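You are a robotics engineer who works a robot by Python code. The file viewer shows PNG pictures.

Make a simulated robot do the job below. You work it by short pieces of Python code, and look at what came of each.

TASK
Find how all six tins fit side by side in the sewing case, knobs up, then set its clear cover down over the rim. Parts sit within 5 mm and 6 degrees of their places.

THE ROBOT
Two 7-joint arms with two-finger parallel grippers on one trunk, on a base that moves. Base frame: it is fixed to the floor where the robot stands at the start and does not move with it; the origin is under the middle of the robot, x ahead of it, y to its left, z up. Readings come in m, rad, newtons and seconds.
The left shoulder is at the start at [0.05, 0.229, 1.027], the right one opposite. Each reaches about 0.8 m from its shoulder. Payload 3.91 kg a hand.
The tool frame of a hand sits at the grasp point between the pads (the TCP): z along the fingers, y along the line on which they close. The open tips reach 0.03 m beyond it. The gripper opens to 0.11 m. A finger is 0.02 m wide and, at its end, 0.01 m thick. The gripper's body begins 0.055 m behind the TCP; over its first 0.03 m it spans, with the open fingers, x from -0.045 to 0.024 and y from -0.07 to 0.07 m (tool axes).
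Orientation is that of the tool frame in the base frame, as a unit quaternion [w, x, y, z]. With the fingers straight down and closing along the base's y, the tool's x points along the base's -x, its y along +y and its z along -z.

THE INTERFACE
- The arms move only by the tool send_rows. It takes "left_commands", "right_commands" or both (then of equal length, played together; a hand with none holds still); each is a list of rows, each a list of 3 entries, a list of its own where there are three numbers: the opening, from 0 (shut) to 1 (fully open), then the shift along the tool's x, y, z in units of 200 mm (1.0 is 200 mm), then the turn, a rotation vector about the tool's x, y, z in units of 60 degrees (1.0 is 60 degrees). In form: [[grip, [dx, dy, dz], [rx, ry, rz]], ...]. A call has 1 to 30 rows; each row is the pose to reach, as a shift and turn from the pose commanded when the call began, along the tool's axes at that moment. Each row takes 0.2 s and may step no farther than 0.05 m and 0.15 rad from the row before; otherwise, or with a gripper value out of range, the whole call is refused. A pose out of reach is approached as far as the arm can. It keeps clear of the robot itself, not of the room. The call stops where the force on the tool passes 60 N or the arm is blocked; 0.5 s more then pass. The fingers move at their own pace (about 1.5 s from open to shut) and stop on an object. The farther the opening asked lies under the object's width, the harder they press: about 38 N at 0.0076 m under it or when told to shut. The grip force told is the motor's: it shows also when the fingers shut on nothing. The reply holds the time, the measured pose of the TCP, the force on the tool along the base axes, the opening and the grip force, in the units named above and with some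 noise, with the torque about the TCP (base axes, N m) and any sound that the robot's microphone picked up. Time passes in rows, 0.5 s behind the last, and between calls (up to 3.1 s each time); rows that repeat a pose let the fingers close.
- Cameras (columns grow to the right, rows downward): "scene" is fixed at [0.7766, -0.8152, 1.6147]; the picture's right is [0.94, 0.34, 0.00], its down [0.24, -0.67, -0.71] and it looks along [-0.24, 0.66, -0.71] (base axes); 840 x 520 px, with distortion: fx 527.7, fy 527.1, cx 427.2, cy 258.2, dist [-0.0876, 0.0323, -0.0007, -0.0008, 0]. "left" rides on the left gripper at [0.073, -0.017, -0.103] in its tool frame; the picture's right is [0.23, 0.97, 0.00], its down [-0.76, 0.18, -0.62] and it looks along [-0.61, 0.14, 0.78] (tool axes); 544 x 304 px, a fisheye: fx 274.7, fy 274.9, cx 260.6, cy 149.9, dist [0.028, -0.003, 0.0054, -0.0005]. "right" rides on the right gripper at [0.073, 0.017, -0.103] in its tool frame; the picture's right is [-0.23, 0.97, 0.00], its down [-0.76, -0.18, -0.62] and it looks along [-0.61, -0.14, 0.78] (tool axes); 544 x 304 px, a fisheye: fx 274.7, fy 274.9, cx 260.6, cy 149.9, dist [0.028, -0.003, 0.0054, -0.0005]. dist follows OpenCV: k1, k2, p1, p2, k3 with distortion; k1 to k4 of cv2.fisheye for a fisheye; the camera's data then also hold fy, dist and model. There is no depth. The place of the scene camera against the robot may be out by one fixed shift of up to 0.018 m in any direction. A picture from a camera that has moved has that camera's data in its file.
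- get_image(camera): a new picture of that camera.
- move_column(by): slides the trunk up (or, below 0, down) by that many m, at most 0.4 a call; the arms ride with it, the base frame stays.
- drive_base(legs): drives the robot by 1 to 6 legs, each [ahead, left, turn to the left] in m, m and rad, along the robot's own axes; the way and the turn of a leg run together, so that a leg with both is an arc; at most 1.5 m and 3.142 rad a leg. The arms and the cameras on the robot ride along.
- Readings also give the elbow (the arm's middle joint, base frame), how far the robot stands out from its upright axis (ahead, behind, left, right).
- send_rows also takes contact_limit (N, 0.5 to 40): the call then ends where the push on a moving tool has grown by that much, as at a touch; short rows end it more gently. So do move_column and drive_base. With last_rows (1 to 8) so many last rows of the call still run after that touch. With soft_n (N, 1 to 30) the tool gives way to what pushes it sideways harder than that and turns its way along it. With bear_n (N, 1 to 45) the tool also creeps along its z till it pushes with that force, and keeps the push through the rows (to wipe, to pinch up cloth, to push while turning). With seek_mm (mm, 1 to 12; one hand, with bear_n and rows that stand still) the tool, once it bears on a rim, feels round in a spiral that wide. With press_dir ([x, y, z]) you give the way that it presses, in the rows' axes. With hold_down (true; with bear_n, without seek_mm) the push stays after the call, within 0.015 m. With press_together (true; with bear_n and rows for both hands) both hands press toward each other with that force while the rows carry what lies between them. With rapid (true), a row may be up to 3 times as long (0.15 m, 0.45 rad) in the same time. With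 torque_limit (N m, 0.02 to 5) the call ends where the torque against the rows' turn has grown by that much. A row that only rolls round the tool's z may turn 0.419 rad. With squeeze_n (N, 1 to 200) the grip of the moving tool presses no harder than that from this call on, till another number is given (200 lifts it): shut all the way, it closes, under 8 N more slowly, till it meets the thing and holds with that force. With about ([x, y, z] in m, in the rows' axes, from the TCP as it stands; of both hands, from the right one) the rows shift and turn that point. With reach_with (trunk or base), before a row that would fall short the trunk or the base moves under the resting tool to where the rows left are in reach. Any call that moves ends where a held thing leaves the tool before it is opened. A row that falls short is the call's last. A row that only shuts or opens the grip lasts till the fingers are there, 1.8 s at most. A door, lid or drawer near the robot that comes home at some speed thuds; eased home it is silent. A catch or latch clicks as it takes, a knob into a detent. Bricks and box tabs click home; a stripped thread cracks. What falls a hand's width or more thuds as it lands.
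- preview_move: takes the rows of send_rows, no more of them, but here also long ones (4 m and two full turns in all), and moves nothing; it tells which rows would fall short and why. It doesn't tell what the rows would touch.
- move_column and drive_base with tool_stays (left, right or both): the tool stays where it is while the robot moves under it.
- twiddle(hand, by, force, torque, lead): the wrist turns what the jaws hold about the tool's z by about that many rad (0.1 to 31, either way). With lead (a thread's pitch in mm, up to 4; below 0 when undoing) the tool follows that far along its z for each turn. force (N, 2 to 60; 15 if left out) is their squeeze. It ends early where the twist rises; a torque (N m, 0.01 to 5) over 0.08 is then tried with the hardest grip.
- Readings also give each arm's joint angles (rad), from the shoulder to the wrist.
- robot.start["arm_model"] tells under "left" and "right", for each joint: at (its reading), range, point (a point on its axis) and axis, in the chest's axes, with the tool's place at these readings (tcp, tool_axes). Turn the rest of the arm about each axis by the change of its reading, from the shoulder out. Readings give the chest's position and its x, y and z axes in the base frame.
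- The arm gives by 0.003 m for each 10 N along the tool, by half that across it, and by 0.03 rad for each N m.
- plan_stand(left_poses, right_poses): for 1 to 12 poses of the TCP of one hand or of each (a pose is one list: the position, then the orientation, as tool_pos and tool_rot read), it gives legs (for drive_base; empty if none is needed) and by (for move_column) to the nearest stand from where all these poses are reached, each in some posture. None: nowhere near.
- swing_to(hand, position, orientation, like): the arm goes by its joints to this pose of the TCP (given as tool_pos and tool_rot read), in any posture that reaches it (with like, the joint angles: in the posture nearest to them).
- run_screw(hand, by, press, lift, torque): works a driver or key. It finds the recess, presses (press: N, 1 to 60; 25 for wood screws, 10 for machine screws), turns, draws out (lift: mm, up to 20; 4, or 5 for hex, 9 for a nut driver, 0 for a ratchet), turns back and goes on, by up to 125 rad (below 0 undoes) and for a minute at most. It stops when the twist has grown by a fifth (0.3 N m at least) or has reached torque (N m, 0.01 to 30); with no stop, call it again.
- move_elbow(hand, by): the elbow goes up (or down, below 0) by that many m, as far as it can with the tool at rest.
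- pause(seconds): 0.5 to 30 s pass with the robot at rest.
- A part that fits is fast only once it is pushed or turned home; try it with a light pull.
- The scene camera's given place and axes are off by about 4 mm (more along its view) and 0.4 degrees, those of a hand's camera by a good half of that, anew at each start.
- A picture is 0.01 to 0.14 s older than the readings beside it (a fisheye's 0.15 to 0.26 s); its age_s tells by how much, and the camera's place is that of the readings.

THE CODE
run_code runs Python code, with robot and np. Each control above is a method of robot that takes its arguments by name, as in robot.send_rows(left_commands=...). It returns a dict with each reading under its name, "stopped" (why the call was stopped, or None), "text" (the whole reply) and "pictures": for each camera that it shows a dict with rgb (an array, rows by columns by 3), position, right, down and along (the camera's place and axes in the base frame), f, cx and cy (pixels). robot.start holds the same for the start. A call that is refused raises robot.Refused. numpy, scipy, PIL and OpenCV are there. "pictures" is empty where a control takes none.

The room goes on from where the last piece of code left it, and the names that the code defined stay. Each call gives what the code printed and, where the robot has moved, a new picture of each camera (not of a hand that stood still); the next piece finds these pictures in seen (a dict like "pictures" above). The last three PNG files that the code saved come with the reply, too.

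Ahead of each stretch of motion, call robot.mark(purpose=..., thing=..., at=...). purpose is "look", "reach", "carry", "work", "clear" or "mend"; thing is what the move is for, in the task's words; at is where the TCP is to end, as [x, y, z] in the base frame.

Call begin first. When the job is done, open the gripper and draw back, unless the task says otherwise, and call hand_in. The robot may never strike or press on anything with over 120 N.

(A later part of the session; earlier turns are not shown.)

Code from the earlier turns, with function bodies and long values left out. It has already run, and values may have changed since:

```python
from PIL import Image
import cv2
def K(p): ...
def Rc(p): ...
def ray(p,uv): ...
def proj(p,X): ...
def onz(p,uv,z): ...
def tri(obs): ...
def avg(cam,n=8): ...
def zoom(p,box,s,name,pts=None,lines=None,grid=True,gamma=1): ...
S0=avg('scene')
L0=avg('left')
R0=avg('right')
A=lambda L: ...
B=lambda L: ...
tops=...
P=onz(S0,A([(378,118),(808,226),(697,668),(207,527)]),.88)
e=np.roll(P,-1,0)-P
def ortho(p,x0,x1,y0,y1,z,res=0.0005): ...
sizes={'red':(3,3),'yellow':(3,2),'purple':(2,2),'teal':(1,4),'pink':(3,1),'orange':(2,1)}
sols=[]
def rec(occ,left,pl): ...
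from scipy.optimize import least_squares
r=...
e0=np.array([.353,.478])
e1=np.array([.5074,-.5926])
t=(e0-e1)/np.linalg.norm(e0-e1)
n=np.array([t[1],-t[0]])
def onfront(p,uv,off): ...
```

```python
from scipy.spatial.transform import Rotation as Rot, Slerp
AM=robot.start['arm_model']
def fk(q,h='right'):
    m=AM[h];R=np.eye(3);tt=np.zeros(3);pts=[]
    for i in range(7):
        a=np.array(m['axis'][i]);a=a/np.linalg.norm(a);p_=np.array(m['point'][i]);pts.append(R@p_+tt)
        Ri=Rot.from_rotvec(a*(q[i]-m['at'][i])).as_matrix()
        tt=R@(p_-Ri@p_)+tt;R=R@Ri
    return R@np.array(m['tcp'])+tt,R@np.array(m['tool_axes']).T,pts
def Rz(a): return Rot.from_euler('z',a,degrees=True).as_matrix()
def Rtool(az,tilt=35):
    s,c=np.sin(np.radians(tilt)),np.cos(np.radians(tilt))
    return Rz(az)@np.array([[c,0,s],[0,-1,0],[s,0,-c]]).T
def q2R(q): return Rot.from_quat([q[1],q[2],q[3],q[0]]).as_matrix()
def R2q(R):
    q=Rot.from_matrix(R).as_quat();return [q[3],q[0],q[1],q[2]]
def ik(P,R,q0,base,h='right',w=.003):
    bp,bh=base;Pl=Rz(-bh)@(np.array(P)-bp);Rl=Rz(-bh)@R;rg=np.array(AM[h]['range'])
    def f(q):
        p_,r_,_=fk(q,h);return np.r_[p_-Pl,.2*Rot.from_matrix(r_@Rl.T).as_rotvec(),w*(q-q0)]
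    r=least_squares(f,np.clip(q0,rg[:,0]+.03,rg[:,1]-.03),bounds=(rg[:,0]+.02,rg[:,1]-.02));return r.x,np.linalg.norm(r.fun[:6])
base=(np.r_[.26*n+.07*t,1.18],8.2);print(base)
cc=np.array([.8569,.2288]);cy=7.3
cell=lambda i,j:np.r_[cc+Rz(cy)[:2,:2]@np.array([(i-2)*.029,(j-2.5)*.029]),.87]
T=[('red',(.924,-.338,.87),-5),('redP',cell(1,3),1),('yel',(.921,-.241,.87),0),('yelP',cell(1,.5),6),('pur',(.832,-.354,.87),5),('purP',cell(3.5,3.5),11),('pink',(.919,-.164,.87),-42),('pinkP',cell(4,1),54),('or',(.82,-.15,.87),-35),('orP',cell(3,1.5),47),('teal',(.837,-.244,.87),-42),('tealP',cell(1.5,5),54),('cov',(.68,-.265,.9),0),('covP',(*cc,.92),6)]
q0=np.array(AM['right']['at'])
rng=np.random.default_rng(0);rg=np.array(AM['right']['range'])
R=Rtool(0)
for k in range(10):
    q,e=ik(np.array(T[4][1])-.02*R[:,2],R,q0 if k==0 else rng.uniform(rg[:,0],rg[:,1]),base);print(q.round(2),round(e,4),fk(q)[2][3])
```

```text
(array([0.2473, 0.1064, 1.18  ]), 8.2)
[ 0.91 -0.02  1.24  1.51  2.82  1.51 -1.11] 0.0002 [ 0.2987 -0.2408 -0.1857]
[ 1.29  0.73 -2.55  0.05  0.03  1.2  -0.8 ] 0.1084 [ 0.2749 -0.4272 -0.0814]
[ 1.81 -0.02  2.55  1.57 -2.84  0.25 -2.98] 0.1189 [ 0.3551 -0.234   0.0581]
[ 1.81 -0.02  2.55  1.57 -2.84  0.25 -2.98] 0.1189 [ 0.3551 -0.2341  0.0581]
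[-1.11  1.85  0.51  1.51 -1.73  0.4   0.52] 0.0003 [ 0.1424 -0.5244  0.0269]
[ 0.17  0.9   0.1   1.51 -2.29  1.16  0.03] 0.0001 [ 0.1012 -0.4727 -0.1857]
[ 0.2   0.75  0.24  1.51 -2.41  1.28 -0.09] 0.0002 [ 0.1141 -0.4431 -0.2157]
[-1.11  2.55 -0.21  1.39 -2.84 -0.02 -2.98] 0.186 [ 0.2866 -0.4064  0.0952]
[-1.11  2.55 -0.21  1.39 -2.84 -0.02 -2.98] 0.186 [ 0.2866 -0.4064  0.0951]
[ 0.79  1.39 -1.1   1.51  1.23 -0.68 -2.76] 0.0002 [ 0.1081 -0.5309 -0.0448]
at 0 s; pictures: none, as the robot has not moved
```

```python
qn=np.array([0.17,0.9,0.1,1.3,-2.0,0.9,0.])
for tilt in (35,):
  for nm,P,az in T:
    R=Rtool(az,tilt);q,e=ik(np.array(P)-.02*R[:,2],R,qn,base);print(nm,q.round(2),round(e,4),(Rz(base[1])@fk(q)[2][3]+base[0]).round(3))
poses=[list(np.array(P)-.02*Rtool(az)[:,2])+R2q(Rtool(az)) for nm,P,az in T[:12]]
print(robot.plan_stand(right_poses=[[float(x) for x in p_] for p_ in poses]))
```

```text
red [ 0.63  0.78 -0.22  1.12 -2.42  1.11  0.06] 0.0001 [ 0.506 -0.305  1.011]
redP [ 1.   -0.07 -1.16  1.16 -2.84  1.45  1.18] 0.0002 [ 0.584 -0.037  1.019]
yel [ 0.59  0.69 -0.27  1.32 -2.52  1.2   0.19] 0.0001 [ 0.507 -0.282  0.989]
yelP [ 0.88  0.15 -1.03  1.41 -2.84  1.45  1.  ] 0.0002 [ 0.576 -0.107  0.991]
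pur [ 0.16  1.02 -0.01  1.48 -2.12  1.06 -0.02] 0.0 [ 0.412 -0.368  1.023]
purP [ 1.08 -0.23 -0.96  0.69 -2.84  1.14  0.8 ] 0.0002 [0.582 0.012 1.049]
pink [ 0.87  0.54 -0.76  1.24 -2.84  1.52  1.26] 0.0002 [ 0.567 -0.227  1.015]
pinkP [ 0.99 -0.01 -0.6   0.81 -2.43  1.12 -0.41] 0.0001 [ 0.592 -0.06   1.023]
or [ 0.59  0.7  -0.66  1.77 -2.84  1.67  1.3 ] 0.0002 [ 0.504 -0.28   0.985]
orP [ 0.88  0.01 -0.65  1.05 -2.56  1.18 -0.12] 0.0001 [ 0.575 -0.07   0.995]
teal [ 0.5   0.75 -0.44  1.65 -2.84  1.59  1.19] 0.0002 [ 0.485 -0.299  0.985]
tealP [ 0.88 -0.16 -0.73  1.01 -2.62  1.17 -0.09] 0.0001 [ 0.562 -0.018  0.997]
cov [-0.42  0.74  0.5   2.26 -2.4   1.37  0.3 ] 0.0001 [ 0.286 -0.338  0.97 ]
covP [ 1.03 -0.06 -0.99  1.17 -2.84  1.48  0.95] 0.0002 [ 0.591 -0.039  1.029]
{'stopped': None, 'text': 'legs: [[0.15, -0.075, 0.0], [0.0, 0.0, 1.571]]\nby: 0.0', 'legs': [[0.15, -0.075, 0.0], [0.0, 0.0, 1.571]], 'by': 0.0, 'pictures': {}}
at 0 s; pictures: scene
```

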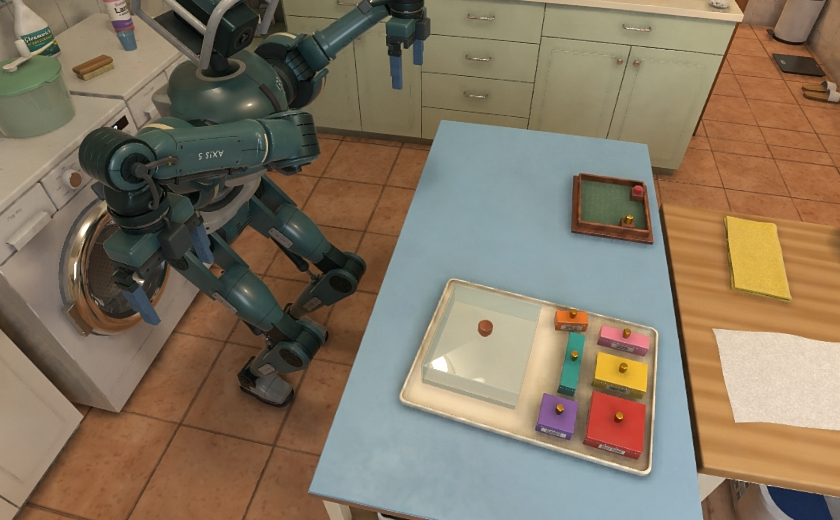

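```python
def ony(p,uv,y):
    d=ray(p,uv);return p['position']+d*((y-p['position'][1])/d[:,1])[:,None]
print('hip,knee,ankle hubs',ony(S0,[(181,263),(290,357),(244,379)],-.18))
print('pelvis front / chest',ony(S0,[(245,205),(243,222),(270,115),(250,40)],0.0))
print('pelvis band ends',ony(S0,[(207,230)],-.12),ony(S0,[(260,180)],.12))
print('washer',onz(S0,[(117,411),(205,280)],0))
def Rd(az): return Rz(az)@np.diag([-1.,1,-1])
hd=53
for bn,bt,zc in [(.22,-.02,1.128)]:
  base=(np.r_[bn*n+bt*t,zc],hd);print(base)
  T=[('red',(.924,-.338,.87),0),('redP',cell(1,3),6),('yel',(.921,-.241,.87),0),('yelP',cell(1,.5),6),('pur',(.832,-.354,.87),0),('purP',cell(3.5,3.5),6),('pink',(.919,-.164,.87),0),('pinkP',cell(4,1),97),('pink',(.919,-.164,.87),-90),('pinkP',cell(4,1),7),('or',(.82,-.15,.87),-75),('orP',cell(3,1.5),7),('teal',(.837,-.244,.87),0),('tealP',cell(1.5,5),97),('cov',(.68,-.265,.9),0),('covP',(*cc,.92),6)]
  for nm,P,az in T:
    for dz in (.02,.08):
      q,e=ik(np.array(P)+[0,0,dz],Rd(az),q0,base);print(nm,az,q.round(2),round(e,4),(Rz(base[1])@fk(q)[2][3]+base[0]).round(3))
```

```text
hip,knee,ankle hubs [[-0.1009 -0.18    0.6991]
 [ 0.1511 -0.18    0.4232]
 [-0.0655 -0.18    0.1905]]
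pelvis front / chest [[-0.0129  0.      0.7687]
 [-0.0376  0.      0.7039]
 [ 0.1292  0.      1.052 ]
 [ 0.1216  0.      1.2121]]
pelvis band ends [[-0.0389 -0.12    0.7768]] [[-0.049   0.12    0.7542]]
washer [[-0.5215 -0.364   0.    ]
 [-0.6075  0.2579  0.    ]]
(array([0.2206, 0.0116, 1.128 ]), 53)
red 0 [1.58 0.91 1.76 1.01 1.46 1.41 2.15] 0.0001 [ 0.744 -0.102  1.127]
red 0 [1.74 0.89 1.58 1.03 1.41 1.5  2.15] 0.0001 [ 0.743 -0.099  1.157]
redP 6 [ 1.64 -0.38  1.84  1.33  1.49  1.35  2.98] 0.0129 [0.533 0.208 1.143]
redP 6 [ 1.71 -0.38  1.75  1.33  1.45  1.49  2.98] 0.0148 [0.532 0.206 1.165]
yel 0 [1.55 0.61 1.72 1.28 1.55 1.44 2.18] 0.0001 [ 0.734 -0.009  1.119]
yel 0 [1.66 0.6  1.58 1.29 1.48 1.53 2.18] 0.0001 [ 0.733 -0.006  1.15 ]
yelP 6 [ 1.48 -0.37  1.6   1.48  1.65  1.51  2.84] 0.0001 [0.538 0.205 1.101]
yelP 6 [ 1.55 -0.37  1.51  1.49  1.59  1.63  2.84] 0.0001 [0.538 0.206 1.124]
pur 0 [1.65 0.82 1.73 1.45 1.49 1.36 1.81] 0.0001 [ 0.744 -0.073  1.141]
pur 0 [1.77 0.79 1.55 1.47 1.42 1.47 1.81] 0.0001 [ 0.741 -0.069  1.168]
purP 6 [ 1.58 -0.2   1.76  1.06  1.57  1.35  2.98] 0.0367 [0.584 0.185 1.126]
purP 6 [ 1.63 -0.22  1.65  1.08  1.57  1.48  2.98] 0.0375 [0.58  0.187 1.145]
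pink 0 [1.53 0.4  1.69 1.39 1.59 1.46 2.27] 0.0001 [0.712 0.051 1.113]
pink 0 [1.62 0.39 1.57 1.4  1.52 1.56 2.27] 0.0001 [0.711 0.053 1.142]
pinkP 97 [ 1.49 -0.06  1.59  0.93  1.62  1.5   1.49] 0.0001 [0.622 0.159 1.102]
pinkP 97 [ 1.58 -0.06  1.55  0.95  1.57  1.6   1.49] 0.0001 [0.621 0.161 1.132]
pink -90 [2.63 0.74 2.26 1.86 1.57 0.01 2.98] 0.0887 [ 0.681 -0.124  1.311]
pink -90 [2.74 0.62 2.18 1.94 1.57 0.01 2.98] 0.1037 [ 0.651 -0.118  1.347]
pinkP 7 [ 1.53 -0.08  1.67  1.01  1.57  1.44  2.98] 0.0101 [0.616 0.165 1.113]
pinkP 7 [ 1.59 -0.09  1.57  1.02  1.57  1.57  2.98] 0.0097 [0.614 0.167 1.135]
or -75 [1.97 0.29 1.94 2.02 1.57 0.99 2.98] 0.0415 [0.683 0.065 1.235]
or -75 [1.78 0.2  1.65 2.03 1.57 1.4  2.98] 0.0492 [0.675 0.1   1.189]
orP 7 [ 1.53 -0.19  1.67  1.13  1.58  1.45  2.98] 0.0061 [0.588 0.183 1.114]
orP 7 [ 1.59 -0.2   1.56  1.14  1.57  1.58  2.98] 0.0057 [0.586 0.184 1.134]
teal 0 [1.56 0.48 1.72 1.69 1.6  1.43 1.9 ] 0.0 [0.721 0.03  1.121]
teal 0 [1.65 0.47 1.56 1.7  1.5  1.53 1.91] 0.0 [0.72  0.033 1.15 ]
tealP 97 [ 1.48 -0.32  1.56  0.98  1.63  1.51  1.72] 0.0001 [0.55  0.2   1.101]
tealP 97 [ 1.57 -0.33  1.53  1.    1.59  1.61  1.71] 0.0001 [0.549 0.202 1.129]
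cov 0 [1.63 0.47 1.64 2.23 1.59 1.46 1.37] 0.0001 [0.721 0.031 1.143]
cov 0 [1.74 0.45 1.42 2.22 1.41 1.54 1.38] 0.0 [0.716 0.033 1.175]
covP 6 [ 1.59 -0.32  1.6   1.26  1.57  1.54  2.98] 0.0124 [0.552 0.201 1.134]
covP 6 [ 1.64 -0.31  1.48  1.24  1.57  1.68  2.98] 0.0139 [0.554 0.199 1.151]
at 0 s; pictures: none, as the robot has not moved
```

```python
robot.mark(purpose="reach",thing="tins",at=[0.766,0.019,1.194])
r=robot.move_column(by=0.1);print(r['stopped'])
d=.19*n-.05*t;th=1.1
v=Rz(-np.degrees(th/2))[:2,:2]@d/(np.sin(th/2)/(th/2))
r=robot.drive_base(legs=[[float(v[0]),float(v[1]),th]]);print(r['text'])
```

```text
None
time: 9.2
left_tool_pos: [0.2386, 0.3851, 1.2195]
left_tool_rot: [0.001, -0.49, 0.871, -0.001]
left_ft_force: [0.0, 0.0, 0.6]
left_torque: [-0.01, -0.01, 0.01]
left_grip_width: 0.1102
left_grasp_force: 0.0
left_joint angles: [2.161, 0.653, -1.415, 1.653, 2.129, -2.009, 1.168]
left_elbow: [-0.0274, 0.4059, 1.2744]
right_tool_pos: [0.7519, -0.0305, 1.1926]
right_tool_rot: [0.0, -0.49, 0.872, 0.0]
right_ft_force: [-0.1, -0.1, 0.1]
right_torque: [0.0, 0.0, 0.01]
right_grip_width: 0.1096
right_grasp_force: 0.0
right_joint angles: [1.96, -0.077, 1.108, 1.656, 1.101, 1.988, 1.368]
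right_elbow: [0.5399, 0.1394, 1.2528]
trunk travel left (down, up): [-0.347, 0.156]
robot x, y, heading: [0.1735, -0.0267, 1.024]
stands out: [0.429, 0.295, 0.467, 0.562]
chest position: [0.1774, -0.0285, 1.128]
chest axes: [[0.5214, 0.8533, 0.0], [-0.8533, 0.5214, 0.0], [0.0, 0.0, 1.0]]
stops so far: 1
stopped in leg 1: the robot was blocked (the scanner: something stands in the base's way); the commanded pose is now the measured one
at 9 s; pictures: scene, right, left
```

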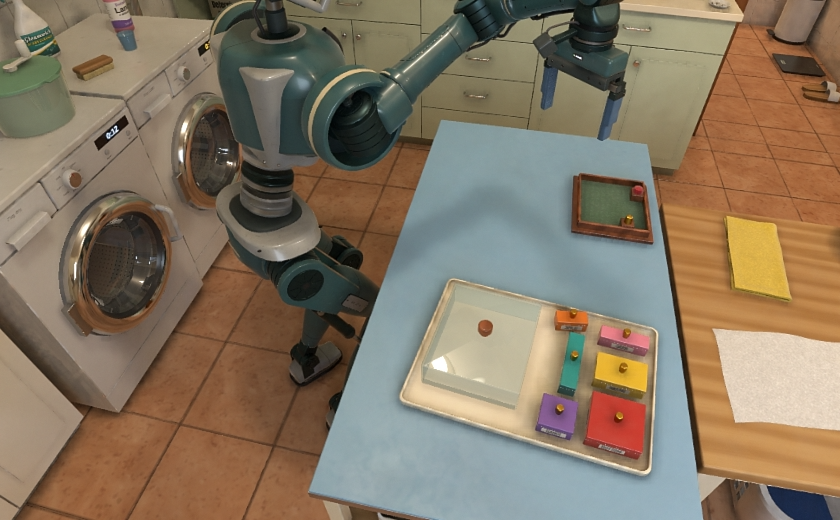

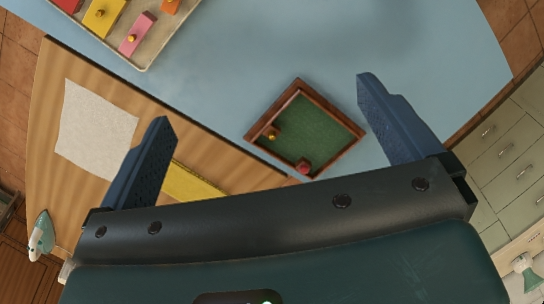

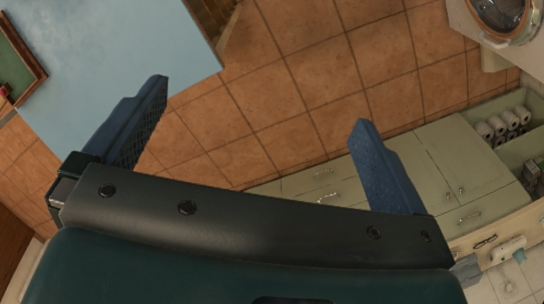

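```python
last=r
R1=avg('right');L1=avg('left');S1=avg('scene')
print({k:v for k,v in R1.items() if k!='rgb'})
ps=[robot.get_image(camera='right') for _ in range(4)]
print(ps[0]['text'],[p_['pictures']['right']['position'] for p_ in ps])
zoom(R1,(235,70,375,190),10,'a.png',gamma=.7)
zoom(R1,(40,0,210,80),9,'b.png',gamma=.8)
zoom(L1,(0,0,70,125),8,'c.png',gamma=.7)
```

```text
{'position': array([ 0.7003, -0.0835,  1.2954]), 'right': array([-0.713 ,  0.7011, -0.0001]), 'down': array([0.5479, 0.5572, 0.6239]), 'along': array([ 0.4376,  0.4449, -0.7815]), 'f': 274.7, 'cx': 260.6, 'cy': 149.9, 'fy': 274.9, 'dist': array([ 0.028 , -0.003 ,  0.0054, -0.0005]), 'model': 'fisheye', 'age_s': 0.195}
taken [array([ 0.7003, -0.0835,  1.2954]), array([ 0.7003, -0.0835,  1.2954]), array([ 0.7003, -0.0835,  1.2954]), array([ 0.7003, -0.0835,  1.2954])]
at 9 s; pictures: a.png, b.png, c.png
```

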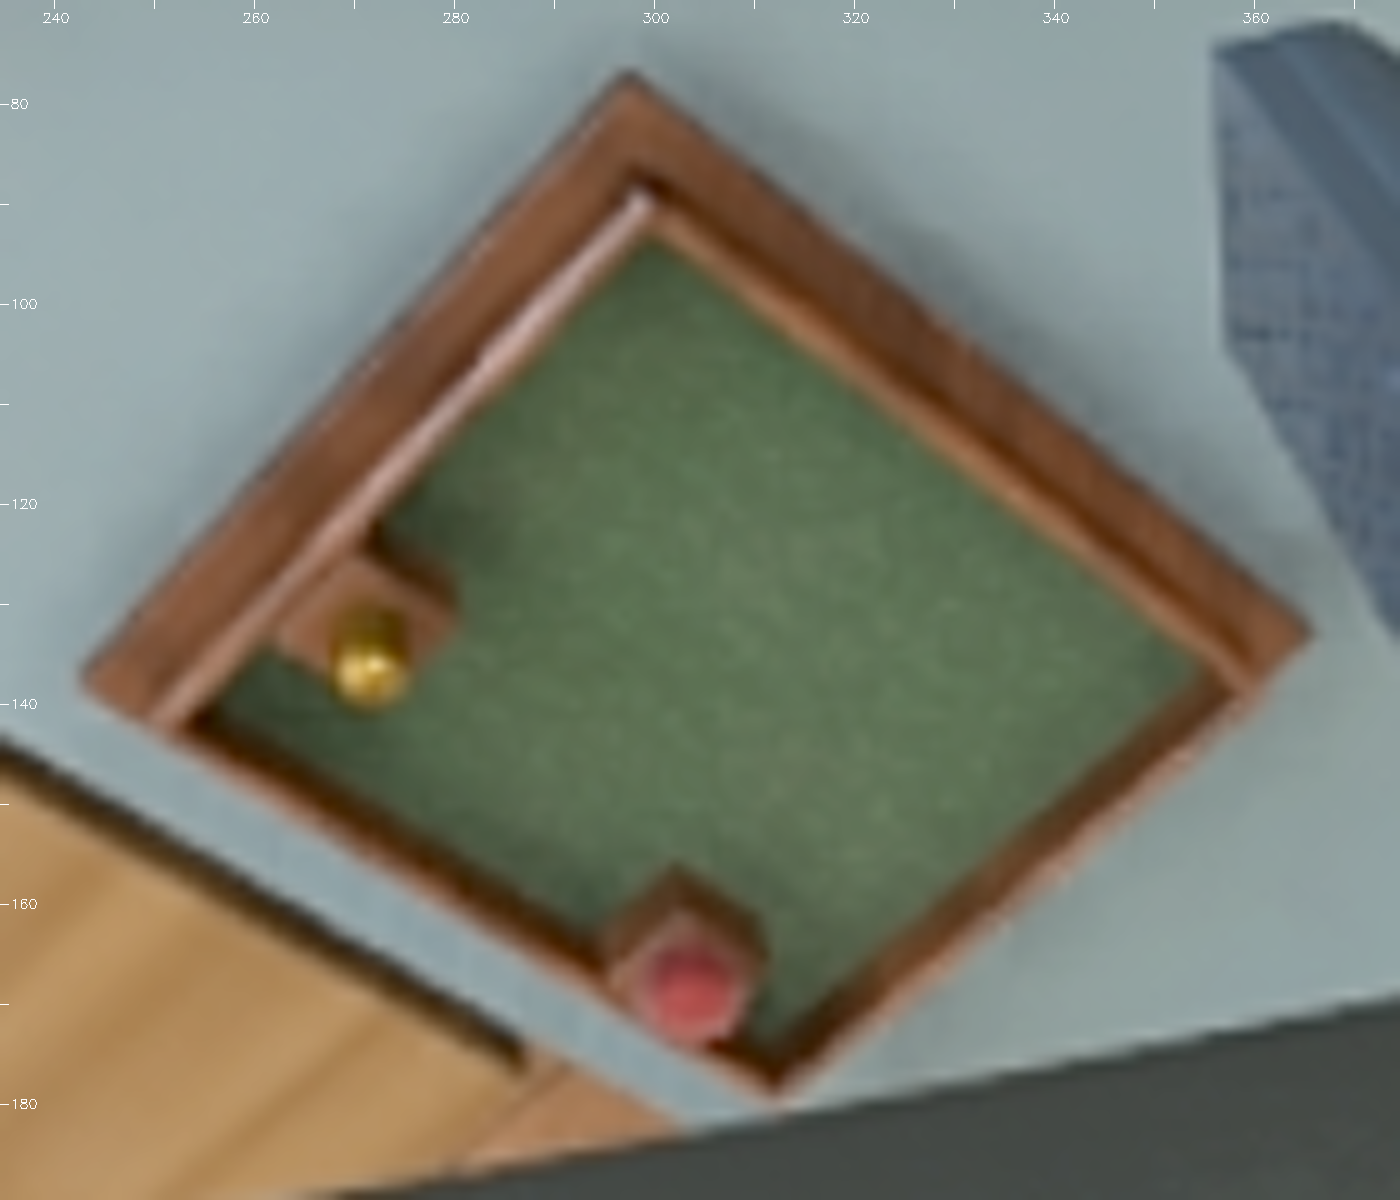

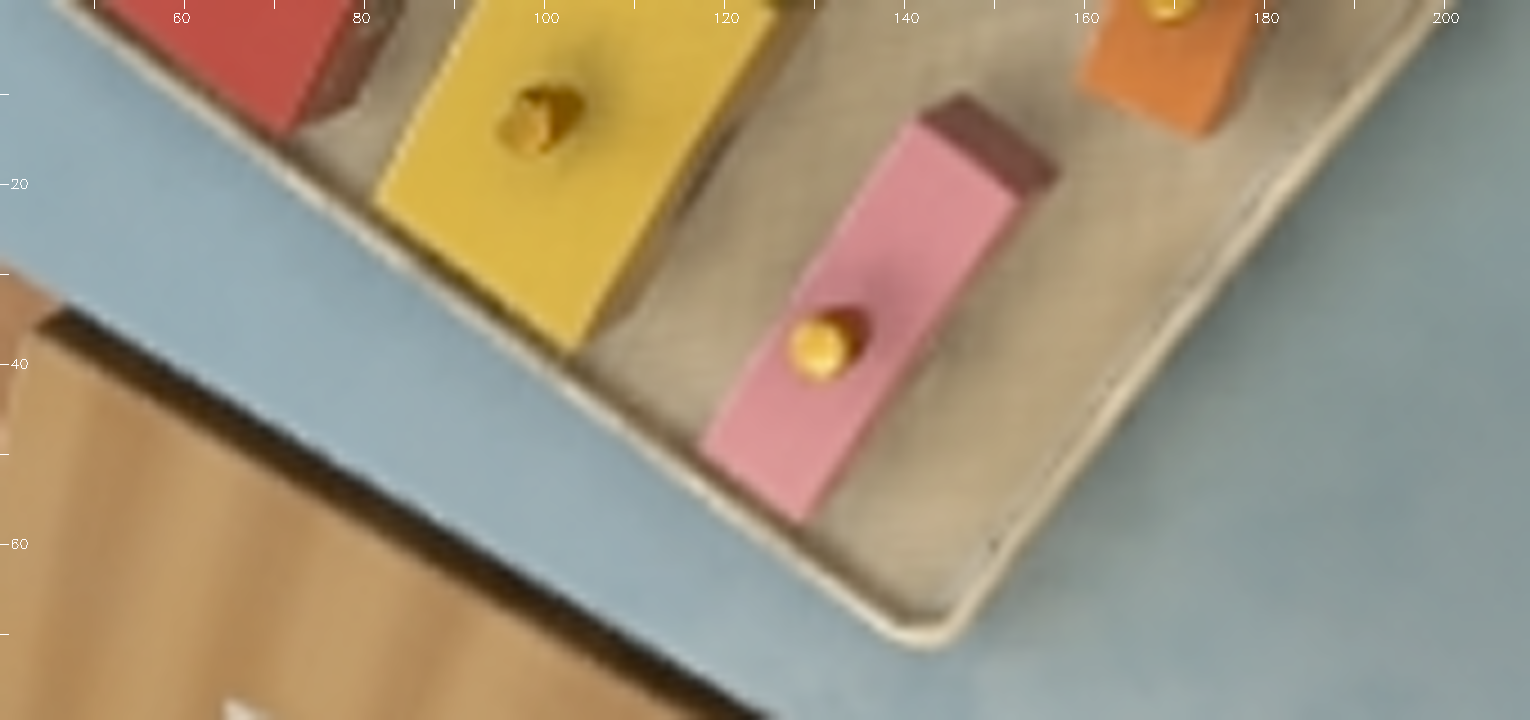

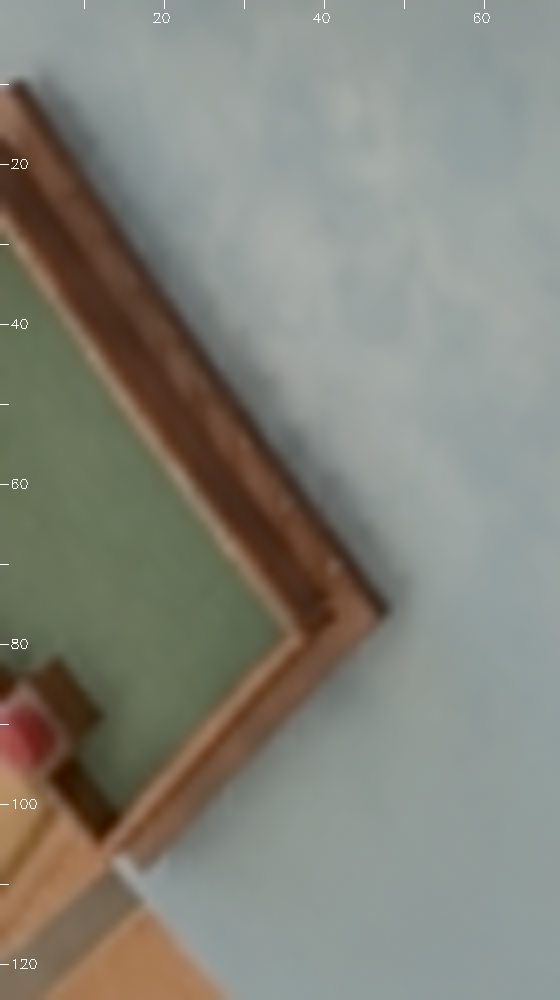

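```python
Z=lambda x0,y0,s:(lambda x,y:(x0+(x+.5)/s-.5,y0+(y+.5)/s-.5))
ra=Z(235,70,10);rb=Z(40,0,9);lc=Z(0,0,8);sa=Z(380,260,5);sb=Z(550,155,10);l0=Z(0,60,6);r0=Z(200,40,4)
for p_,c in [(S0,'scene'),(S1,'scene'),(R0,'right'),(R1,'right'),(L0,'left'),(L1,'left')]: p_['cam']=c
OB={'rim--':[(S0,sb(281,668)),(R1,ra(640,188))],
'rim+-':[(S0,sb(995,765)),(R1,ra(145,722))],
'rim++':[(S0,sb(940,266)),(R1,ra(778,1108)),(L1,lc(108,866))],
'rim-+':[(S0,sb(298,182)),(R1,ra(1265,695)),(L1,lc(305,635))],
'pl-+':[(S0,sb(235,208)),(R1,ra(1316,634)),(L1,lc(385,617))],
'pl+-':[(S0,sb(1035,870)),(R1,ra(76,684))],
'thimble':[(S0,sb(798,620)),(R1,ra(370,675))],
'pink1':[(S0,sa(1111,325)),(R1,rb(1022,198))],
'pink2':[(S0,sa(1347,382)),(R1,rb(800,523))],
'pink3':[(S0,sa(1340,445)),(R1,rb(695,447))],
'pink4':[(S0,sa(1100,386)),(R1,rb(916,118))],
'pinkb':[(S0,sa(1087,420)),(R1,rb(960,90))],
'pinkK':[(S0,sa(1238,355)),(R1,rb(820,350))],
'yel2':[(S0,sa(1339,520)),(R1,rb(572,356))],
'yel3':[(S0,sa(1332,657)),(R1,rb(373,203))],
'yelK':[(S0,sa(1220,529)),(R1,rb(526,128))],
'red2':[(S0,sa(1330,726)),(R1,rb(283,138))],
'or2':[(S0,sa(1036,260)),(R1,rb(1203,141))],
'or3':[(S0,sa(1040,317)),(R1,rb(1078,89))],
'covK':[(S0,sa(528,331)),(L0,l0(172,549))],
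'purK':[(S0,sa(902,737)),(L0,l0(160,727))],
'redK':[(S0,sa(1198,777)),(L0,l0(250,866))],
'tab1':[(S0,(442,120)),(L0,(438.8,57.2)),(L1,(224,69)),(R1,(513,77))],
'tab2':[(S0,(309,490)),(R0,(228.7,146.3))]}
CAL={'scene':np.zeros(6),'right':np.zeros(6),'left':np.zeros(6)}
def cor(p,c=None):
    c=CAL[p['cam']] if c is None else c
    R=Rc(p);q=dict(p);q['position']=p['position']+c[:3]@R
    R2=Rot.from_rotvec(c[3:]).as_matrix()@R;q['right'],q['down'],q['along']=R2
    return q
sig=np.r_[[.01]*3,[.006]*3,[.002]*3,[.004]*3,[.002]*3,[.004]*3]
def f(x):
    C={'scene':x[:6],'right':x[6:12],'left':x[12:18]};o=[x[:18]/sig];cache={}
    for k,(nm,ob) in enumerate(OB.items()):
        for p_,uv in ob:
            if id(p_) not in cache: cache[id(p_)]=cor(p_,C[p_['cam']])
            o.append((proj(cache[id(p_)],x[18+3*k:21+3*k])[0]-uv)/.5)
    X=x[18:].reshape(-1,3);nm=list(OB)
    for grp in (['rim--','rim+-','rim++','rim-+'],['pink1','pink2','pink3','pink4','yel2','yel3','red2','or2','or3'],['tab1','tab2'],['pinkK','yelK','purK','redK']):
        z=np.array([X[nm.index(g),2] for g in grp]);o.append((z-z.mean())/.0005)
    return np.concatenate(o)
x0=np.r_[np.zeros(18),np.concatenate([tri(ob)[0] for ob in OB.values()])]
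r=least_squares(f,x0,x_scale=.001);print(r.cost,r.x[:18].reshape(3,6))
for k,nm in enumerate(OB): print(nm,r.x[18+3*k:21+3*k])
CAL={'scene':r.x[:6],'right':r.x[6:12],'left':r.x[12:18]}
```

```text
18.017450283957128 [[ 0.0117  0.0137 -0.0103  0.0069  0.0038  0.0005]
 [ 0.0007 -0.0015 -0.0013 -0.0023  0.0003 -0.003 ]
 [-0.0013 -0.0012 -0.001  -0.0027 -0.0006  0.0061]]
rim-- [0.8055 0.1282 0.8226]
rim+- [0.9635 0.1506 0.8226]
rim++ [0.9391 0.3412 0.8223]
rim-+ [0.7815 0.3185 0.8225]
pl-+ [0.767  0.329  0.8029]
pl+- [0.9776 0.1409 0.8048]
thimble [0.9134 0.1658 0.8395]
pink1 [ 0.8936 -0.1527  0.8248]
pink2 [ 0.9815 -0.1507  0.825 ]
pink3 [ 0.9818 -0.1798  0.8249]
pink4 [ 0.8941 -0.1808  0.8246]
pinkb [ 0.8939 -0.1805  0.8005]
pinkK [ 0.9378 -0.1657  0.8424]
yel2 [ 0.9834 -0.2138  0.825 ]
yel3 [ 0.9849 -0.2717  0.825 ]
yelK [ 0.9395 -0.2438  0.8423]
red2 [ 0.9863 -0.2987  0.8249]
or2 [ 0.8615 -0.131   0.8248]
or3 [ 0.8683 -0.1573  0.8248]
covK [ 0.695  -0.2686  0.8771]
purK [ 0.8492 -0.361   0.8427]
redK [ 0.9422 -0.344   0.8426]
tab1 [0.3554 0.4862 0.7906]
tab2 [ 0.5151 -0.6042  0.7906]
at 9 s; pictures: none, as the robot has not moved
```

```python
TILT=20
base=(np.array(last['chest position']),np.degrees(np.arctan2(.8533,.5214)))
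cc=np.array([.8724,.2346]);cy=8.1;U=.030;ZT=.825
cell=lambda i,j:np.r_[cc+Rz(cy)[:2,:2]@np.array([(i-2)*U,(j-2.5)*U]),ZT]
TIN={}
for k,v in tops.items():
    P=onz(cor(S0),A(v),ZT);e=np.roll(P,-1,0)-P;ln=np.linalg.norm(e,axis=1)
    an=(np.degrees(np.arctan2(e[:,1],e[:,0]))+45)%90-45
    TIN[k]=np.r_[P.mean(0)[:2],np.average(an,weights=ln**2)];print(k,TIN[k],ln)
def grasp(P,az,h=0,tilt=TILT):
    # P: knob foot (middle of the tin's top); tip middle 6.5 mm over it, 3 mm past the knob axis
    R=Rtool(az,tilt);return np.array(P)+Rz(az)@[.003,0,.0065+h]-.03*R[:,2],R
PLAN={'pink':((4,1),-50,90),'orange':((3,1.5),-35,90),'red':((1,1),-35,90),'yellow':((3,3.5),5,0),'purple':((.5,3.5),5,0),'teal':((1.5,5),-45,90)}
for k,(ij,az,rot) in PLAN.items():
    for P,a in [(np.r_[TIN[k][:2],ZT],az),(cell(*ij),az+cy+rot-TIN[k][2])]:
        q,e=ik(*grasp(P,a),q0,base);print(k,round(a),q.round(2),round(e,4))
# fingertip check
def tipsview(p,g):
    Rt=np.array([[-.23,.97,0],[-.76,-.18,-.62],[-.61,-.14,.78]])
Pt=np.array(last['right_tool_pos']);Rt=q2R(last['right_tool_rot'])
print('cam in tool',Rt.T@(R1['position']-Pt),Rc(R1)@Rt)
Pt0=np.array(robot.start['right_tool_pos']);Rt0=q2R(robot.start['right_tool_rot']);print(Rt0.T@(R0['position']-Pt0),Rc(R0)@Rt0)
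L=[proj(R1,Pt+np.array([[-.01,s*.0548,-.03],[-.01,s*.0548,.03],[.01,s*.0548,.03],[.01,s*.0548,-.03]])@Rt.T) for s in(-1,1)]
zoom(R1,(340,60,440,170),8,'a.png',lines=L,gamma=.6);zoom(R1,(100,100,200,210),8,'b.png',lines=L,gamma=.6)
```

```text
orange [ 0.8366 -0.1523 15.3132] [0.0596 0.0278 0.0581 0.0277]
pink [ 0.9373 -0.1663  1.5008] [0.0875 0.0301 0.0873 0.03  ]
teal [ 0.8537 -0.2478  1.5042] [0.0287 0.1215 0.0271 0.1185]
yellow [ 0.9396 -0.2441  2.1895] [0.0884 0.0579 0.0884 0.0576]
purple [ 0.8488 -0.3603  1.9008] [0.0584 0.0593 0.058  0.0591]
red [ 0.9428 -0.3434  1.1604] [0.0881 0.0875 0.0873 0.0866]
pink -50 [1.28 0.34 1.61 1.36 1.78 1.23 0.2 ] 0.0001
pink 47 [ 1.31  0.07  1.44  0.98  2.13  1.31 -0.86] 0.0002
orange -35 [ 1.04  0.07  1.51  1.89  2.14  1.48 -0.24] 0.0002
orange 48 [ 1.25 -0.05  1.36  1.14  2.21  1.38 -0.88] 0.0002
red -35 [ 1.31  0.81  1.8   1.17  1.86  1.15 -0.41] 0.0002
red 62 [2.04 0.01 2.55 1.83 2.84 0.4  2.98] 0.1447
yellow 5 [ 1.12  0.6   1.66  1.36  2.27  1.48 -1.03] 0.0002
yellow 11 [ 1.36 -0.12  1.46  0.9   1.77  1.15  0.06] 0.0001
purple 5 [ 1.05  0.79  1.86  1.53  2.28  1.59 -1.41] 0.0002
purple 11 [ 1.19 -0.38  1.25  1.33  1.97  1.3  -0.05] 0.0001
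teal -45 [ 1.09  0.33  1.63  1.74  2.08  1.4  -0.24] 0.0002
teal 52 [ 1.28 -0.22  1.34  1.07  2.13  1.31 -0.73] 0.0002
cam in tool [ 0.0721  0.0165 -0.1028] [[-0.2281  0.9736  0.0001]
 [-0.7609 -0.1782 -0.624 ]
 [-0.6075 -0.1424  0.7815]]
[ 0.0714  0.0154 -0.1023] [[-0.2296  0.9733 -0.002 ]
 [-0.7606 -0.1807 -0.6235]
 [-0.6072 -0.1417  0.7818]]
at 9 s; pictures: a.png, b.png
```

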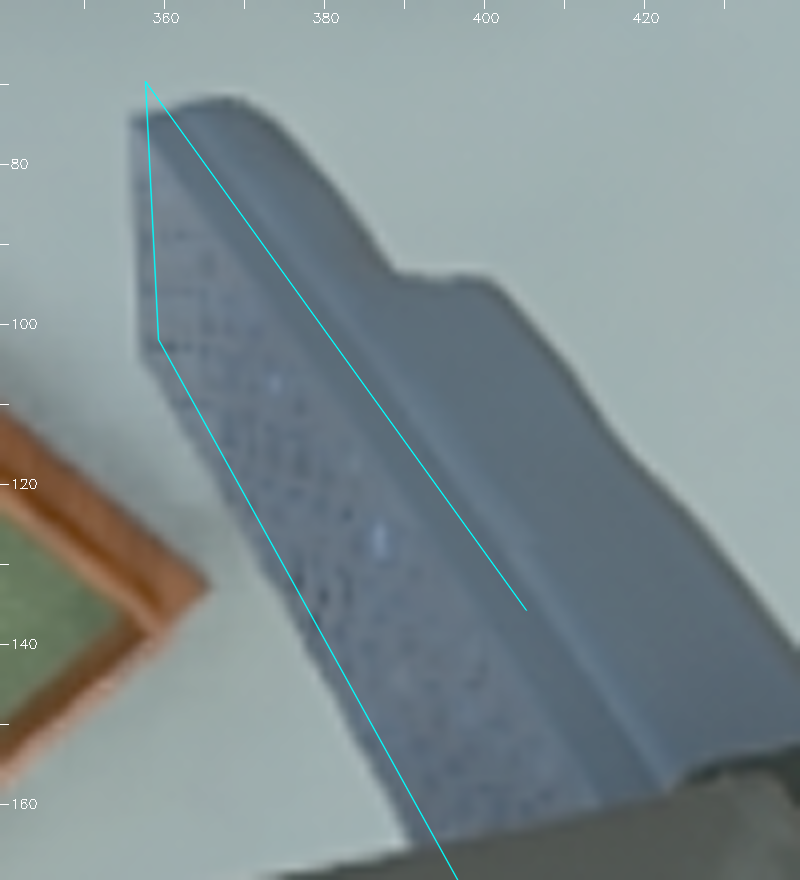

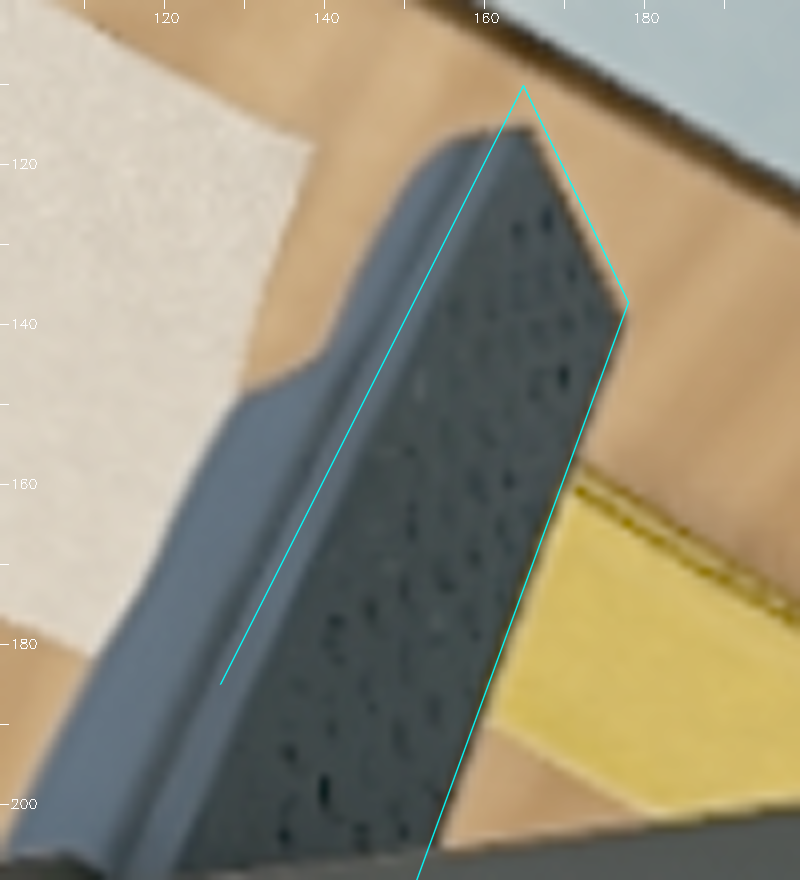

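```python
CMD={'P':np.array(last['right_tool_pos']),'R':q2R(last['right_tool_rot']),'g':1.0}
def mkrows(wps,g=None,v=.04,w=.13,nmin=2,blend=.03,hold=0):
    # smooth path through the waypoints [(P,R)..]; corners rounded; eased at both ends
    Ps=[CMD['P']]+[np.array(a[0],float) for a in wps];Rs=[CMD['R']]+[a[1] for a in wps]
    cost=[max(np.linalg.norm(Ps[i+1]-Ps[i])/v,Rot.from_matrix(Rs[i].T@Rs[i+1]).magnitude()/w,1e-4) for i in range(len(wps))]
    s=np.r_[0,np.cumsum(cost)];sl=Slerp(s,Rot.from_matrix(Rs));Ps=np.array(Ps)
    N=max(nmin,int(np.ceil(s[-1]))+2);wt=np.ones(N)
    if N>=5: wt[[0,-1]]=.33;wt[[1,-2]]=.67
    elif N>=3: wt[[0,-1]]=.5
    u=np.clip(np.cumsum(wt)/wt.sum()*s[-1],0,s[-1]);g1=CMD['g'] if g is None else g/.11;rows=[]
    for k,x in enumerate(u):
        b=min(blend/v,x,s[-1]-x);xs=np.linspace(x-b,x+b,9)
        P=np.array([np.interp(xs,s,Ps[:,i]).mean() for i in range(3)]);R=sl(x).as_matrix()
        rows.append([float(CMD['g']+(g1-CMD['g'])*min(1,(k+1)/(.8*N))),(CMD['R'].T@(P-CMD['P'])/.2).tolist(),(Rot.from_matrix(CMD['R'].T@R).as_rotvec()/np.radians(60)).tolist()])
    return rows+[rows[-1]]*hold,Ps[-1],Rs[-1],g1
def report(r):
    P=np.array(r['right_tool_pos']);R=q2R(r['right_tool_rot'])
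    print('t',r['time'],'stop',r['stopped'],'P',P,'err mm',((P-CMD['P'])*1e3).round(1),'deg',np.degrees(Rot.from_matrix(R@CMD['R'].T).as_rotvec()).round(2),'F',r['right_ft_force'],'T',r['right_torque'],'w',r['right_grip_width'],r['right_grasp_force'],'q',r['right_joint angles'])
    ex=[l for l in r['text'].split('\n') if not l.startswith(('left_','right_','time','trunk','robot x','stands','chest'))]
    if ex: print(ex)
def go(wps,g=None,v=.04,w=.13,nmin=2,blend=.03,hold=0,**kw):
    global last
    rows,P,R,g1=mkrows(wps,g,v,w,nmin,blend,hold)
    last=robot.send_rows(right_commands=rows,**kw);CMD.update(P=P,R=R,g=g1);report(last)
    if last['stopped']: CMD.update(P=np.array(last['right_tool_pos']),R=q2R(last['right_tool_rot']))
    return last
def prev(wps,**kw): print(robot.preview_move(right_commands=mkrows(wps,**kw)[0])['text'])
VIEWS={}
def snap(name):
    p=avg('right',6);p['cam']='right';p['P']=np.array(last['right_tool_pos']);p['R']=q2R(last['right_tool_rot']);p['Pc']=CMD['P'].copy();p['Rcmd']=CMD['R'].copy();p['w']=last['right_grip_width'];VIEWS[name]=p
    print('cam in tool',p['R'].T@(p['position']-p['P']),'in cmd',CMD['R'].T@(p['position']-CMD['P']));return p
def mark(purpose,thing,P): robot.mark(purpose=purpose,thing=thing,at=[round(float(x),4) for x in P])
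W=grasp(np.r_[TIN['pink'][:2],ZT],-50,.06)
pv=robot.preview_move(right_commands=mkrows([W])[0]);print(pv['text'])
```

```text
every row is in reach
at 9 s; pictures: scene
```

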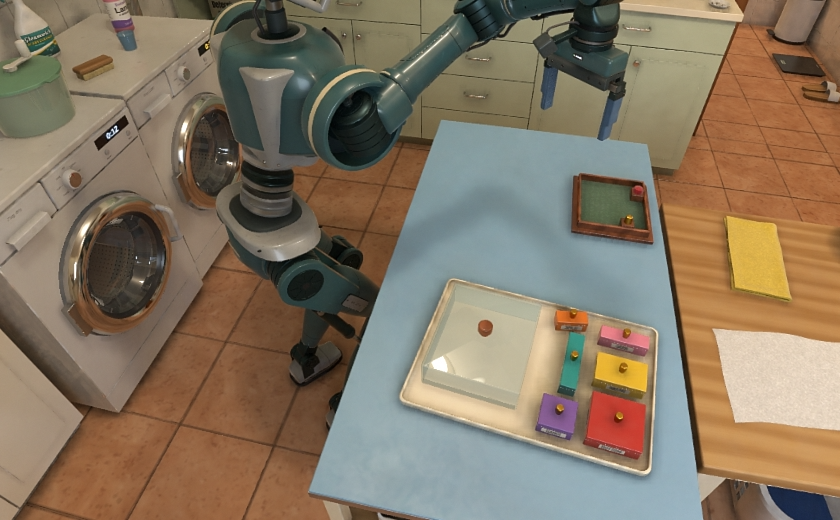

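```python
R1['P']=np.array(last['right_tool_pos']);R1['R']=q2R(last['right_tool_rot'])
mark('reach','pink tin',grasp(np.r_[TIN['pink'][:2],ZT],-50)[0])
go([W],g=.04)
R2=snap('pink_hover');print(last['chest position'],last['right_elbow'])
zoom(R2,(120,0,480,230),4,'a.png',gamma=.8)
```

```text
t 12.2 stop None P [ 0.9328 -0.162   0.9198] err mm [ 0.2 -1.2  0.1] deg [-0.25  0.17 -0.01] F [-1.3, -1.1, 0.2] T [0.05, -0.06, 0.0] w 0.0401 0.1 q [1.698, 0.372, 1.763, 1.4, 1.346, 1.014, 0.176]
["right joints allow a turn about the tool's z of: [2.793, -4.538]", 'stops so far: 1']
cam in tool [ 0.0741  0.0182 -0.1038] in cmd [ 0.075   0.0182 -0.1037]
[0.178, -0.0285, 1.1264] [0.657, 0.0693, 1.1582]
at 12 s; pictures: scene, right, a.png
```

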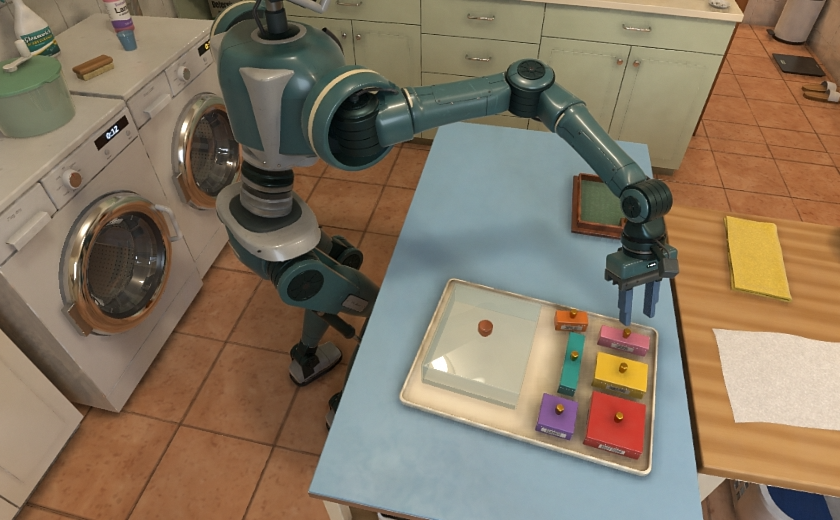

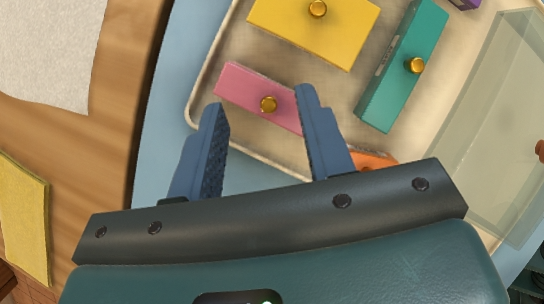

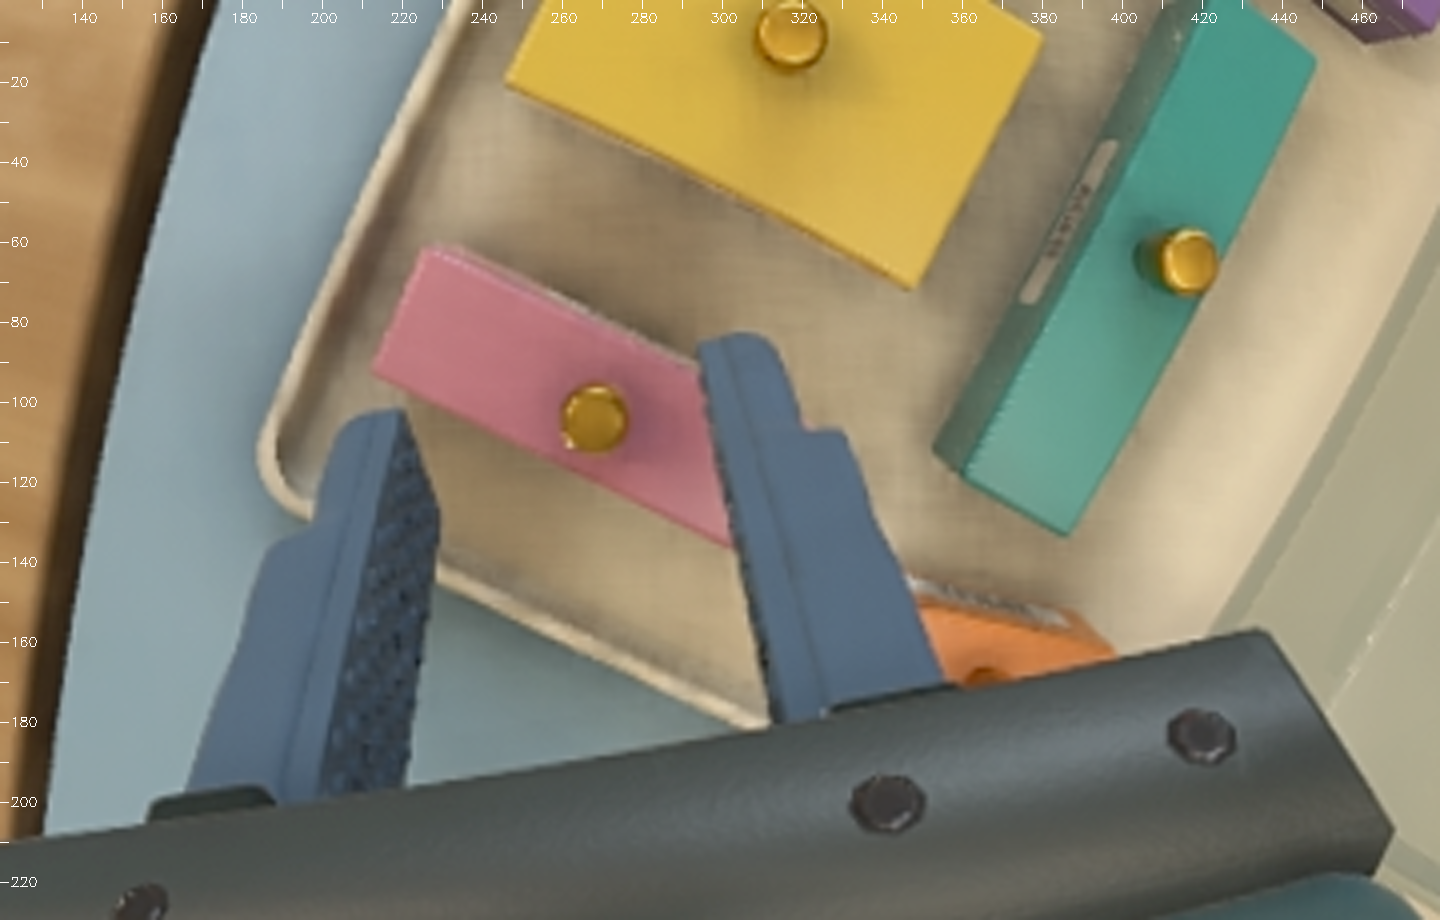

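```python
z2=Z(120,0,4)
for k,uv in {'pink2':(371,371),'pink3':(423,251),'pinkK':(594,420),'yel2':(505,80),'yelK':(792,31)}.items(): OB[k].append((R2,z2(*uv)))
OB['yel1']=[(S0,sa(1090,460)),(R2,z2(915,286))];OB['yel4']=[(S0,sa(1073,592)),(R2,z2(1045,35))]
OB['teal1']=[(S0,sa(948,360)),(R2,z2(1069,535))];OB['teal4']=[(S0,sa(899,626)),(R2,z2(1319,57))]
OB['tealK']=[(S0,sa(974,469)),(R2,z2(1190,262))]
GR=[['rim--','rim+-','rim++','rim-+'],['pink1','pink2','pink3','pink4','yel1','yel4','teal1','teal4','yel2','yel3','red2','or2','or3'],['tab1','tab2'],['pinkK','yelK','purK','redK','tealK']]
def bundle():
    global CAL,PTS
    vs={}
    for ob in OB.values():
        for p_,_ in ob:
            if p_['cam']!='scene': vs[id(p_)]=p_
    ids=list(vs);nm=list(OB);o0=18+3*len(ids)
    def f(x):
        C={'scene':x[:6],'right':x[6:12],'left':x[12:18]};o=[x[:18]/sig,x[18:o0]/.0008];cache={};X=x[o0:].reshape(-1,3)
        for k,ob in enumerate(OB.values()):
            for p_,uv in ob:
                if id(p_) not in cache:
                    q=cor(p_,C[p_['cam']])
                    if id(p_) in vs: j=ids.index(id(p_));q['position']=q['position']+x[18+3*j:21+3*j]
                    cache[id(p_)]=q
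                o.append((proj(cache[id(p_)],X[k])[0]-uv)/.5)
        for grp in GR:
            z=np.array([X[nm.index(g),2] for g in grp]);o.append((z-z.mean())/.0003)
        return np.concatenate(o)
    x0=np.r_[np.zeros(o0),np.concatenate([tri(ob)[0] for ob in OB.values()])]
    r=least_squares(f,x0,x_scale=.001);print(r.cost,r.x[:18].reshape(3,6),r.x[18:o0])
    sd=np.sqrt(np.diag(np.linalg.inv(r.jac.T@r.jac)))
    PTS=dict(zip(nm,r.x[o0:].reshape(-1,3)))
    for k,a in enumerate(nm): print(a,PTS[a],sd[o0+3*k:o0+3*k+3])
    CAL={'scene':r.x[:6],'right':r.x[6:12],'left':r.x[12:18]}
bundle()
S2=avg('scene');S2['cam']='scene'
def tips(p): return [p['P']+np.array([[-.009,s*p['w']/2,-.03],[-.009,s*p['w']/2,.03],[.009,s*p['w']/2,.03],[.009,s*p['w']/2,-.03]])@p['R'].T for s in(-1,1)]
zoom(S2,(595,265,685,365),10,'a.png',lines=[proj(cor(S2),l) for l in tips(R2)],gamma=.8)
zoom(R2,(180,60,360,180),6,'b.png',lines=[proj(cor(R2),l) for l in tips(R2)],gamma=.8)
```

```text
26.797574543288803 [[ 0.0076  0.012  -0.0098  0.0075  0.0012  0.0004]
 [ 0.     -0.0016 -0.0012 -0.0028  0.001  -0.0049]
 [-0.0011 -0.0011 -0.0016 -0.0023  0.0019  0.0046]] [-0.0007 -0.0003  0.0006  0.0005 -0.0005  0.0002  0.0003  0.0003 -0.0007 -0.0001  0.0004 -0.0002  0.      0.     -0.    ]
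rim-- [0.8046 0.1263 0.8251] [0.0013 0.0014 0.0022]
rim+- [0.9622 0.1485 0.8251] [0.0016 0.0016 0.0022]
rim++ [0.9382 0.3384 0.825 ] [0.0016 0.0018 0.0022]
rim-+ [0.781  0.3161 0.825 ] [0.0014 0.0016 0.0022]
pl-+ [0.7666 0.3268 0.8054] [0.0014 0.0018 0.0024]
pl+- [0.9761 0.1387 0.8075] [0.0018 0.0022 0.0031]
thimble [0.9121 0.1634 0.8424] [0.0016 0.0023 0.0032]
pink1 [ 0.892  -0.1536  0.827 ] [0.0013 0.0012 0.002 ]
pink2 [ 0.9795 -0.1518  0.8271] [0.0013 0.0011 0.002 ]
pink3 [ 0.9803 -0.1787  0.827 ] [0.0013 0.0011 0.002 ]
pink4 [ 0.8924 -0.1817  0.8269] [0.0013 0.0012 0.002 ]
pinkb [ 0.8923 -0.1813  0.8024] [0.0014 0.0013 0.0025]
pinkK [ 0.9357 -0.1667  0.8446] [0.0012 0.0011 0.002 ]
yel2 [ 0.9812 -0.2151  0.8271] [0.0014 0.0011 0.002 ]
yel3 [ 0.9828 -0.2724  0.827 ] [0.0015 0.0014 0.002 ]
yelK [ 0.9377 -0.2453  0.8446] [0.0013 0.0012 0.002 ]
red2 [ 0.9842 -0.2994  0.827 ] [0.0015 0.0014 0.002 ]
or2 [ 0.86   -0.1319  0.827 ] [0.0013 0.0012 0.002 ]
or3 [ 0.8667 -0.1581  0.827 ] [0.0013 0.0012 0.002 ]
covK [ 0.6931 -0.2689  0.8785] [0.0013 0.0015 0.0021]
purK [ 0.847  -0.3616  0.8447] [0.0014 0.0015 0.002 ]
redK [ 0.9399 -0.3448  0.8447] [0.0015 0.0015 0.002 ]
tab1 [0.3562 0.4849 0.7924] [0.0013 0.0017 0.0024]
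tab2 [ 0.5131 -0.6041  0.7924] [0.0016 0.0015 0.0024]
yel1 [ 0.8926 -0.218   0.827 ] [0.0012 0.0011 0.002 ]
yel4 [ 0.8942 -0.2759  0.827 ] [0.0013 0.0012 0.002 ]
teal1 [ 0.8365 -0.1915  0.827 ] [0.0012 0.0011 0.002 ]
teal4 [ 0.8398 -0.3096  0.8271] [0.0013 0.0012 0.002 ]
tealK [ 0.8523 -0.2495  0.8446] [0.0012 0.0011 0.0019]
at 12 s; pictures: a.png, b.png
```

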